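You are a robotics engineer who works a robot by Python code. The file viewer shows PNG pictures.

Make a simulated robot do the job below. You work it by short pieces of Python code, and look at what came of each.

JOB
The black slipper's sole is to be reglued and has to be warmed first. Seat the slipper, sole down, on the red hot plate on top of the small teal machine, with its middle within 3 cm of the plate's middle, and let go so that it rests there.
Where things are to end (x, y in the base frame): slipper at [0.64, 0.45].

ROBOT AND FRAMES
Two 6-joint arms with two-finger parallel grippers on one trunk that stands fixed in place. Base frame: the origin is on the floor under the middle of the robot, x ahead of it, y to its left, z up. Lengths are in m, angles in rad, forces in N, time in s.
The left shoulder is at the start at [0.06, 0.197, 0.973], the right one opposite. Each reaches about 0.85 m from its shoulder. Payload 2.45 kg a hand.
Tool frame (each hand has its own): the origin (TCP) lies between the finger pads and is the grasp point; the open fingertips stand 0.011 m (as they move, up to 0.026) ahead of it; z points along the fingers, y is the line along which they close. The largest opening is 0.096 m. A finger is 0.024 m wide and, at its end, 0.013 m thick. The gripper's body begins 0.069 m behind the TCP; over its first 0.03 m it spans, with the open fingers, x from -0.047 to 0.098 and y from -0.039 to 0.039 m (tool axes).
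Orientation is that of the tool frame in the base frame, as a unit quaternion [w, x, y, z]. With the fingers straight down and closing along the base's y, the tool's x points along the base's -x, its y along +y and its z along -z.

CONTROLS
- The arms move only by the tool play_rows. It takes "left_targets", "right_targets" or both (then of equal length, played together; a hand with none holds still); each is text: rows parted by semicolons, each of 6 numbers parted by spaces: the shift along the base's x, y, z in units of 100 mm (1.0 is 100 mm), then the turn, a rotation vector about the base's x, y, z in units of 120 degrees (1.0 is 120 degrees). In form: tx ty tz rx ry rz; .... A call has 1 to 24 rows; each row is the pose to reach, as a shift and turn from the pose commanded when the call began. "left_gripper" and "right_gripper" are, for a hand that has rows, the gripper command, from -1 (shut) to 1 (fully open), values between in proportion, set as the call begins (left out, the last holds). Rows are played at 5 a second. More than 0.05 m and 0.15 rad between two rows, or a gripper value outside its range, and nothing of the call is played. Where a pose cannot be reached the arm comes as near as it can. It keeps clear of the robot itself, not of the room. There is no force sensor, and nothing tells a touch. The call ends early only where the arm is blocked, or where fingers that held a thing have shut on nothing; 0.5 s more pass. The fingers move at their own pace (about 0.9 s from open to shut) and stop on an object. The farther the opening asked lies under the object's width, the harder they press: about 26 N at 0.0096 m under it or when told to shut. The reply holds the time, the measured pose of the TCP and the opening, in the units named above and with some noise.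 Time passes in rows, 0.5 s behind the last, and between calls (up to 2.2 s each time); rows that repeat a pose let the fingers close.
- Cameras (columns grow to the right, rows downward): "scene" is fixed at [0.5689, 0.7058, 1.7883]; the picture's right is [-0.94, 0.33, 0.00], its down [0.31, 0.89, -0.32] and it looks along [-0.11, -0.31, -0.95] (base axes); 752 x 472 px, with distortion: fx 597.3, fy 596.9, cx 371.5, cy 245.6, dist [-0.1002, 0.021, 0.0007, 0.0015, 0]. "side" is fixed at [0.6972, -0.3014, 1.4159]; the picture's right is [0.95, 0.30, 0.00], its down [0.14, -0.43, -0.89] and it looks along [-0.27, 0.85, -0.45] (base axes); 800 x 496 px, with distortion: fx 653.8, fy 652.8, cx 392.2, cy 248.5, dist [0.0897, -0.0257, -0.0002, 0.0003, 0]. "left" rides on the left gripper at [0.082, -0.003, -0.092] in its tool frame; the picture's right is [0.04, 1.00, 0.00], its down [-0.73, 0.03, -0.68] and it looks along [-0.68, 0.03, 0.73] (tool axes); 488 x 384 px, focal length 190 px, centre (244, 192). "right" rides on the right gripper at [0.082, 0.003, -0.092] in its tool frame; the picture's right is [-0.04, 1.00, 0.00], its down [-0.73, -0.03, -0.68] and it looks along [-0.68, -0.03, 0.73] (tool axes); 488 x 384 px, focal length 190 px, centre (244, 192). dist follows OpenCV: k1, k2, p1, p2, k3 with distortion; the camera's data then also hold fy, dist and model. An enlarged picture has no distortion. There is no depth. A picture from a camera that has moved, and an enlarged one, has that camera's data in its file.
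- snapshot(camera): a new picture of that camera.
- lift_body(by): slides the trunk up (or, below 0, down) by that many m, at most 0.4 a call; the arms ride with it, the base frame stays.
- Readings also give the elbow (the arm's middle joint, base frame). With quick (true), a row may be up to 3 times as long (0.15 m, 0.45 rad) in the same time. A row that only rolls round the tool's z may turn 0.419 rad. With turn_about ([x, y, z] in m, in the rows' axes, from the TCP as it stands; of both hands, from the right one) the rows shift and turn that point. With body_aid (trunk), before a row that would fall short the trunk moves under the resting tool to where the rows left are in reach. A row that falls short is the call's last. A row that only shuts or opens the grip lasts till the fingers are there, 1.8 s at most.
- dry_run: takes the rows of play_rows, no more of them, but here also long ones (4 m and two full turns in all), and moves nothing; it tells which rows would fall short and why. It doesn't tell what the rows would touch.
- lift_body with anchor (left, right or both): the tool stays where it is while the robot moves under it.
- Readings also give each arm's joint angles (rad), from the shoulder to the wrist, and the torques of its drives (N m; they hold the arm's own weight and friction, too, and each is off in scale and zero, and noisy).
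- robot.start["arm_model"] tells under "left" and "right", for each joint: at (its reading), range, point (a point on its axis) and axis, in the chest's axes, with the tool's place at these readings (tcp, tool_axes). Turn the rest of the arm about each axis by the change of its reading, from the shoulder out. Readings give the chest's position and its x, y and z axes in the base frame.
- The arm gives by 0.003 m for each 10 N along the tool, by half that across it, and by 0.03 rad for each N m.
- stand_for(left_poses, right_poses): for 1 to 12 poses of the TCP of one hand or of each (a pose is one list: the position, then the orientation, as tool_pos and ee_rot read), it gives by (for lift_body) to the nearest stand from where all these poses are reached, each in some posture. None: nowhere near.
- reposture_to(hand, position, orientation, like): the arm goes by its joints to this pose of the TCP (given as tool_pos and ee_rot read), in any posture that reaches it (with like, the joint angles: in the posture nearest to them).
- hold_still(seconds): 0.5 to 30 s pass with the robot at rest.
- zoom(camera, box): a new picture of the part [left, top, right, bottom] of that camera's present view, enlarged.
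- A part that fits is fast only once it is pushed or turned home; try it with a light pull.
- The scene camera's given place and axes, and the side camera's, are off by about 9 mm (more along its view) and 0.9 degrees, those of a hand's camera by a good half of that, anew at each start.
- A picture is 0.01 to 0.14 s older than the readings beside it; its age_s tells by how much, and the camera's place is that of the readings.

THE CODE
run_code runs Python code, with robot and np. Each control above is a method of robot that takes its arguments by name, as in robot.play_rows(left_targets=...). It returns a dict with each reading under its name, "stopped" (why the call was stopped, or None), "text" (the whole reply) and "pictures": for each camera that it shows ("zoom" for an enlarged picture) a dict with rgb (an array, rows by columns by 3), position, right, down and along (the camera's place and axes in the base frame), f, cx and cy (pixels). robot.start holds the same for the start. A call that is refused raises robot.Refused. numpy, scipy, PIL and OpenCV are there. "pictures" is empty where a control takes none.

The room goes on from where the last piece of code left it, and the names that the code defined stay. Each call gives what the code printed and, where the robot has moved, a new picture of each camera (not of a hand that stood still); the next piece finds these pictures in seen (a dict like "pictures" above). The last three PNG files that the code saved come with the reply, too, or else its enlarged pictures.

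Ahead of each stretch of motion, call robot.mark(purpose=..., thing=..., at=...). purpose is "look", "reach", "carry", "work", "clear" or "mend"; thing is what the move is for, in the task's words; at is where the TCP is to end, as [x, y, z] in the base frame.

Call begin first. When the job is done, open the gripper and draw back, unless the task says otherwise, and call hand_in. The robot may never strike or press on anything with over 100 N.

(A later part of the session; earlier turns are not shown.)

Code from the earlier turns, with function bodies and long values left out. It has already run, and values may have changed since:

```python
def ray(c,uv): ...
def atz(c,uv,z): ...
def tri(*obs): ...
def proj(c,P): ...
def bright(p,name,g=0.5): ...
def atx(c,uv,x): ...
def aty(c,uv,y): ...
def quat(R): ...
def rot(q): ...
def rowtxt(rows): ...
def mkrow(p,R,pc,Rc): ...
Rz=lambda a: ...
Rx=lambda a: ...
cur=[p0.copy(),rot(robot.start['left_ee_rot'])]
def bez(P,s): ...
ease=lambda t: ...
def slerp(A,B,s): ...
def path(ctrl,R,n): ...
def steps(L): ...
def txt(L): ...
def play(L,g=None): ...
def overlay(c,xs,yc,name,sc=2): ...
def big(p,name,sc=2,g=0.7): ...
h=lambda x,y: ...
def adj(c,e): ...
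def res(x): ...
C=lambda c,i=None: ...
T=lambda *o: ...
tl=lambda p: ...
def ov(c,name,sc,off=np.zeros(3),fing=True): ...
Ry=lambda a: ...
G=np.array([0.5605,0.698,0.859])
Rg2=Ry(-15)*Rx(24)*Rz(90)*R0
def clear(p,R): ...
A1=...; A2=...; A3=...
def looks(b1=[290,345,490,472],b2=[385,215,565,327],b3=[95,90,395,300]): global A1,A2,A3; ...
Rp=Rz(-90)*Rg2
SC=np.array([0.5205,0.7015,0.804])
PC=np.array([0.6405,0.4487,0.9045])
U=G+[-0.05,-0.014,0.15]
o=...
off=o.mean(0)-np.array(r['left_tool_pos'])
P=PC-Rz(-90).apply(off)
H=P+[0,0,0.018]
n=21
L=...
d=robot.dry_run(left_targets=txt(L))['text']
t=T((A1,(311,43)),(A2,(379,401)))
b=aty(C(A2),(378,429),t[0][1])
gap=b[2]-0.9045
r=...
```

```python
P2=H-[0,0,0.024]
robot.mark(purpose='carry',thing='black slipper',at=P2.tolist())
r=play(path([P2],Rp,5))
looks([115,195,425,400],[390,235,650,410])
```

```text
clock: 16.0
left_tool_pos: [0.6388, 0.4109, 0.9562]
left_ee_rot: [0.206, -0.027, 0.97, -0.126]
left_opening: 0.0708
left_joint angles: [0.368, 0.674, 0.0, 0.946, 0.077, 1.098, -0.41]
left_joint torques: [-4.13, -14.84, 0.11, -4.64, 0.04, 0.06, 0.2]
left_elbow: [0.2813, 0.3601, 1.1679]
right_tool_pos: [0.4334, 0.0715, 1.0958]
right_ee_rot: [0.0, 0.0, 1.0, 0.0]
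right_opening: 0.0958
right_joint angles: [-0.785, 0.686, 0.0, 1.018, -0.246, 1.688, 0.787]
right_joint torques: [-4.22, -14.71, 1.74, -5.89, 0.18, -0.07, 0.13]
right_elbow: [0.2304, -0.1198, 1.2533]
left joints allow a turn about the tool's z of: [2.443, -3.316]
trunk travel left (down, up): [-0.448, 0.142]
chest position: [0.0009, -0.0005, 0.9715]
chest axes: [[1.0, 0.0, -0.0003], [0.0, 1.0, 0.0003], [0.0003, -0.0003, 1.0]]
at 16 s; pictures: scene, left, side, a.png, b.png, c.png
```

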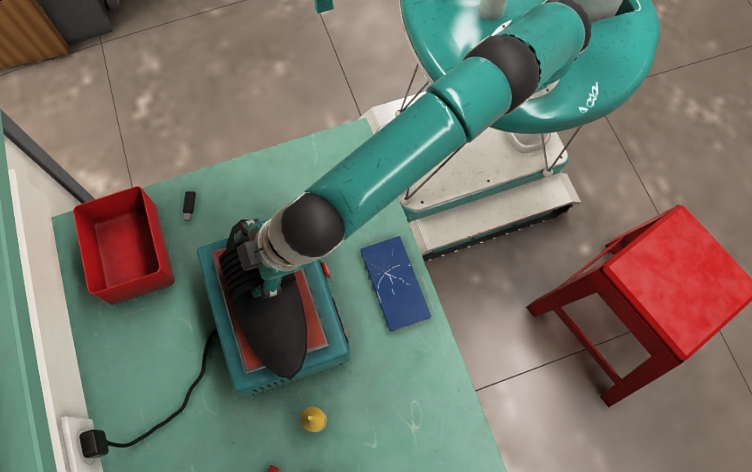

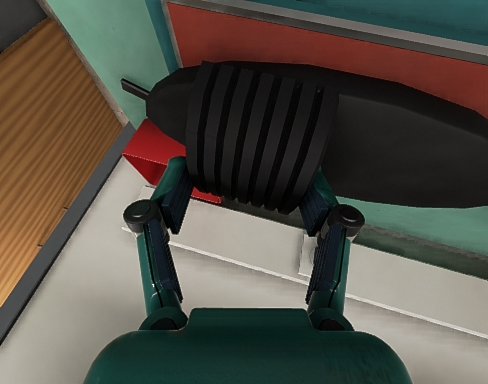

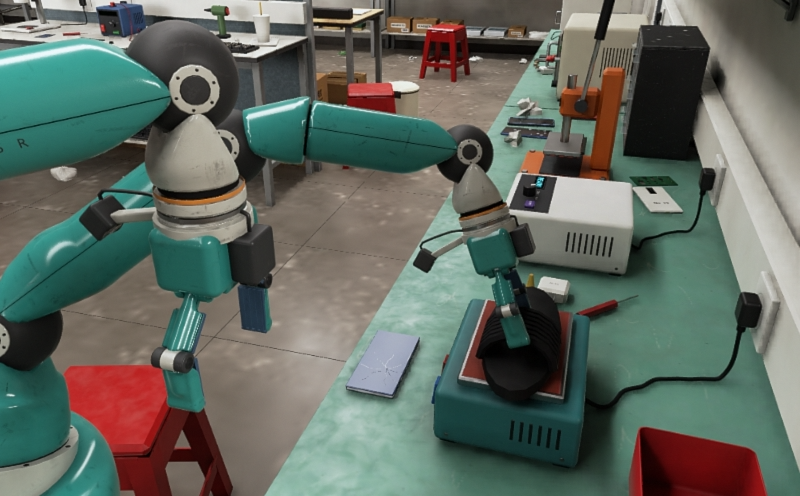

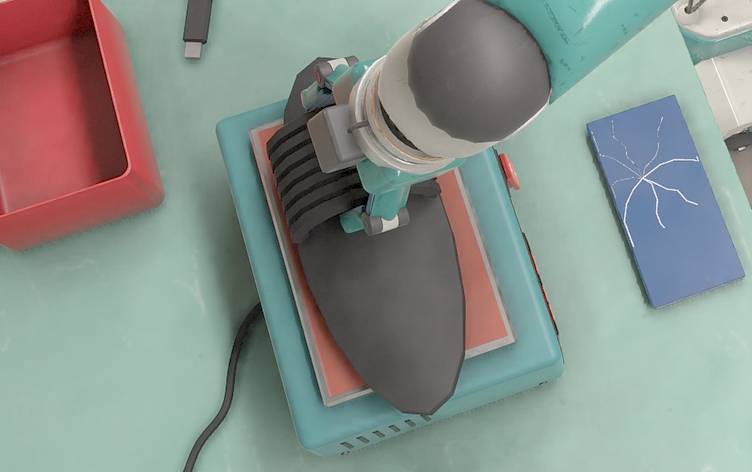

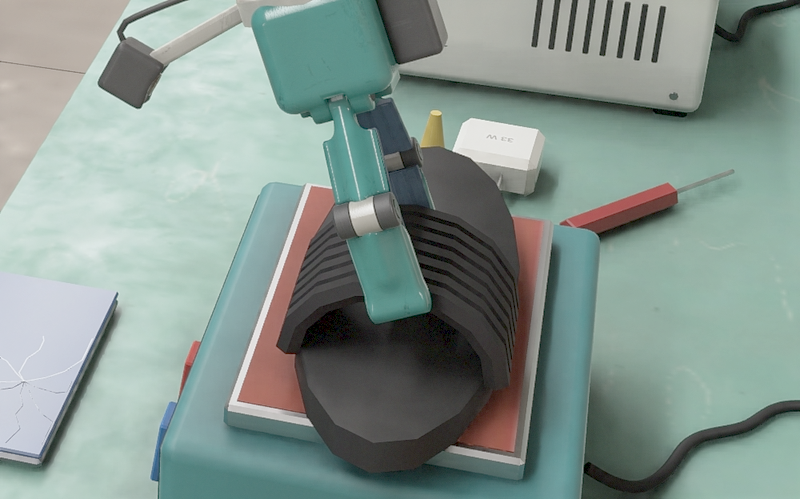

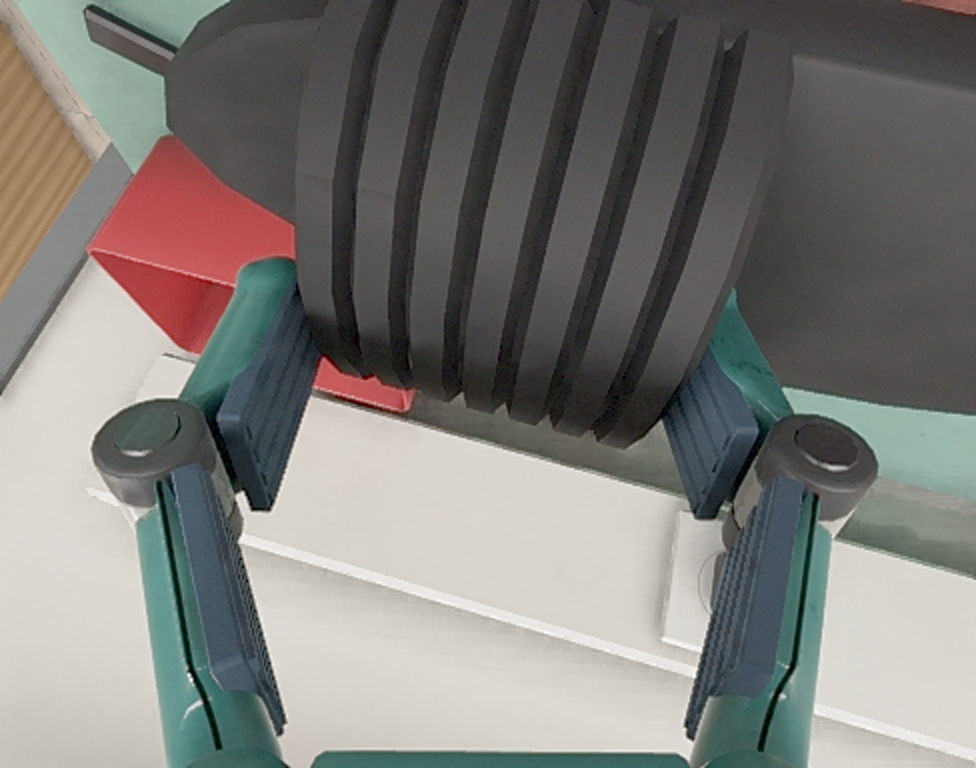

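```python
zp=Rp.apply([0,0,1])
Q=P2-0.13*zp+[-0.06,0,0.01]
L=path([P2-0.05*zp,P2-0.10*zp,Q],Rp,9)
d=robot.dry_run(left_targets=txt(L))['text'];print(steps(L),d)
if 'every row' in d:
    robot.mark(purpose='clear',thing='black slipper',at=Q.tolist())
    r=play([(P2,Rp)],1)
    if r['left_opening']>0.09:
        r=play(L)
    looks([115,195,425,400],[390,260,650,470],[60,0,460,300])
```

```text
(np.float64(0.02958521248368747), 7.204847710556566e-18) every row is in reach
clock: 17.0
left_tool_pos: [0.6383, 0.4112, 0.952]
left_ee_rot: [0.205, -0.027, 0.97, -0.126]
left_opening: 0.0954
left_joint angles: [0.37, 0.674, 0.0, 0.955, 0.077, 1.091, -0.412]
left_joint torques: [-5.27, -17.76, 0.08, -5.76, 0.48, -0.3, 0.13]
left_elbow: [0.2803, 0.3626, 1.1702]
right_tool_pos: [0.4338, 0.0719, 1.0955]
right_ee_rot: [0.0, 0.0, 1.0, 0.0]
right_opening: 0.0958
right_joint angles: [-0.785, 0.686, 0.0, 1.016, -0.246, 1.688, 0.787]
right_joint torques: [-4.31, -14.46, 1.69, -6.02, 0.15, 0.01, 0.14]
right_elbow: [0.2304, -0.1198, 1.2533]
left joints allow a turn about the tool's z of: [2.443, -3.316]
trunk travel left (down, up): [-0.448, 0.142]
chest position: [0.0012, -0.0002, 0.9713]
chest axes: [[1.0, 0.0, -0.0008], [0.0, 1.0, -0.0001], [0.0008, 0.0001, 1.0]]
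clock: 19.1
left_tool_pos: [0.5248, 0.4422, 1.0768]
left_ee_rot: [0.206, -0.027, 0.97, -0.126]
left_opening: 0.0954
left_joint angles: [0.438, 0.318, 0.0, 1.098, 0.099, 1.309, -0.464]
left_joint torques: [-3.28, -13.89, 0.19, -5.8, 0.54, -0.18, 0.08]
left_elbow: [0.1835, 0.3586, 1.2423]
right_tool_pos: [0.4335, 0.0719, 1.0956]
right_ee_rot: [0.0, 0.0, 1.0, 0.0]
right_opening: 0.0958
right_joint angles: [-0.785, 0.686, 0.0, 1.016, -0.246, 1.688, 0.787]
right_joint torques: [-4.34, -15.07, 1.76, -5.88, 0.14, -0.03, 0.15]
right_elbow: [0.2304, -0.1198, 1.2533]
left joints allow a turn about the tool's z of: [2.443, -3.491]
trunk travel left (down, up): [-0.448, 0.142]
chest position: [0.001, -0.0002, 0.9713]
chest axes: [[1.0, 0.0, -0.0005], [0.0, 1.0, -0.0001], [0.0005, 0.0001, 1.0]]
at 19 s; pictures: scene, left, side, a.png, b.png, c.png
```

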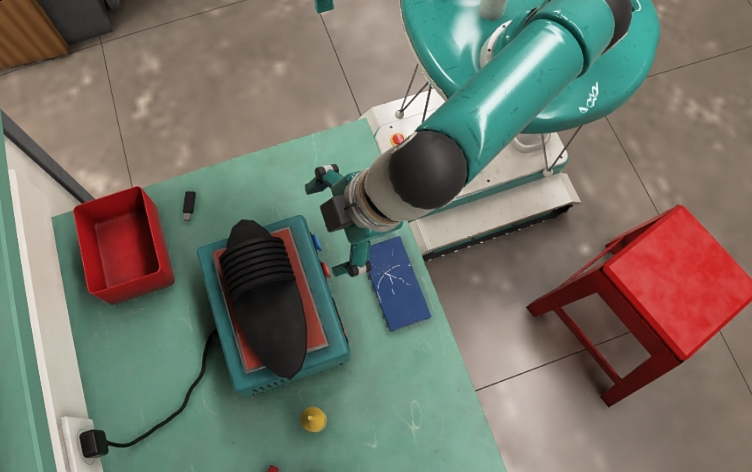

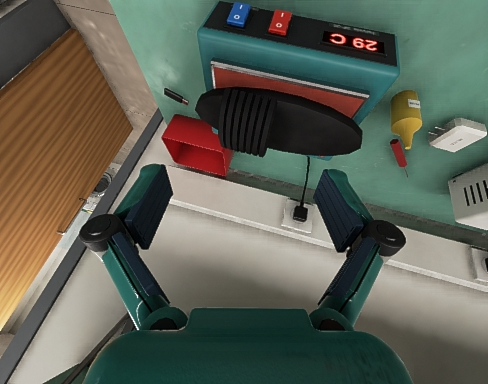

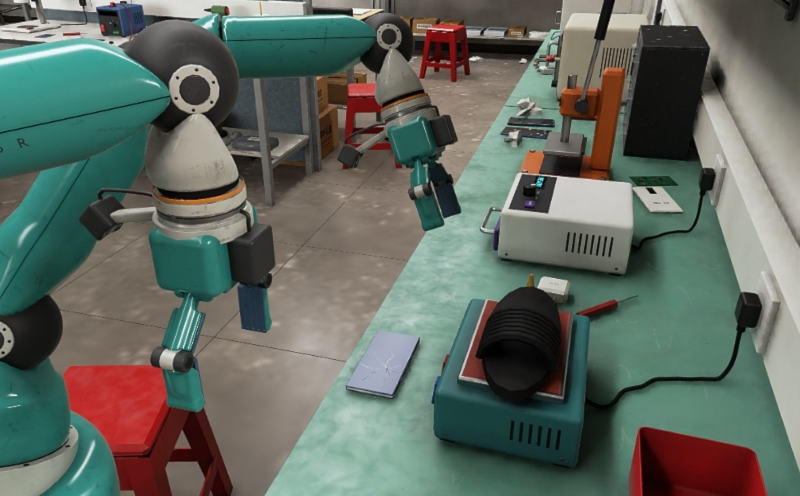

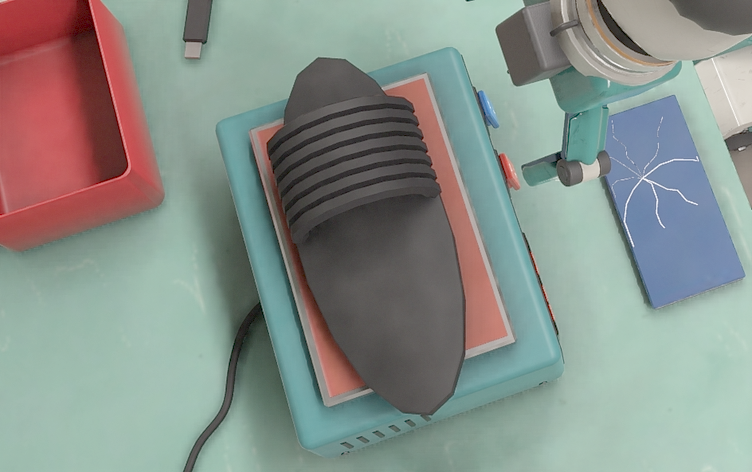

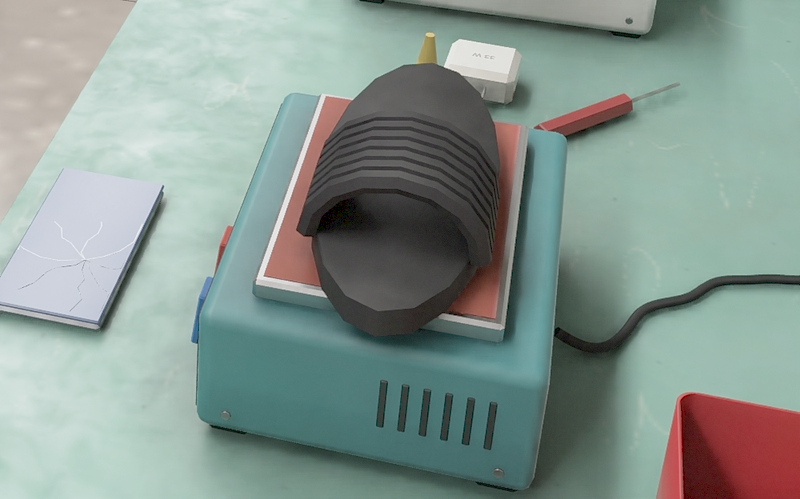

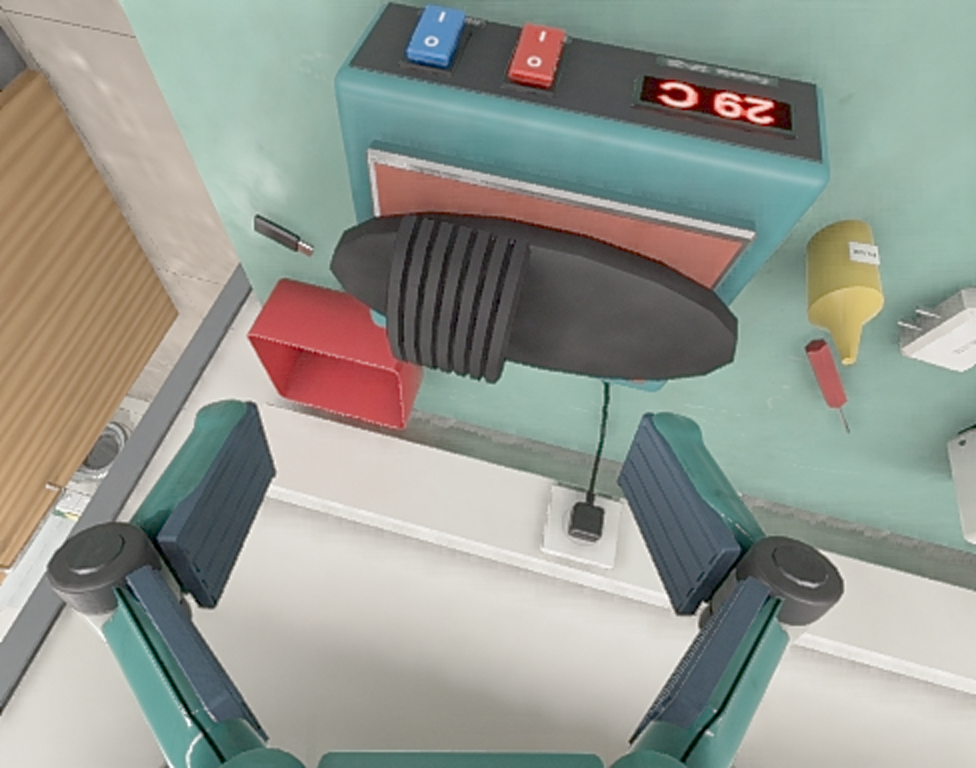

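```python
o=np.array([atz(C(A1),u,0.921) for u in [(318,57),(346,59),(429,415),(400,411),(298,77),(451,396)]])
pl=np.array([atz(C(A1),u,0.903) for u in [(249,130),(426,73),(514,341),(327,406)]])
print(o.mean(0),pl.mean(0),np.linalg.norm((o.mean(0)-pl.mean(0))[:2]))
print(T((A1,(318,57)),(A2,(378,311))))
```

```text
[0.6436 0.4499 0.921 ] [0.6417 0.4489 0.903 ] 0.002197249832329387
(array([0.6448, 0.3212, 0.9208]), [0.0002, 0.0002])
at 19 s; pictures: none, as the robot has not moved
```

Request:
hand_in()

```text
Handed in.
```

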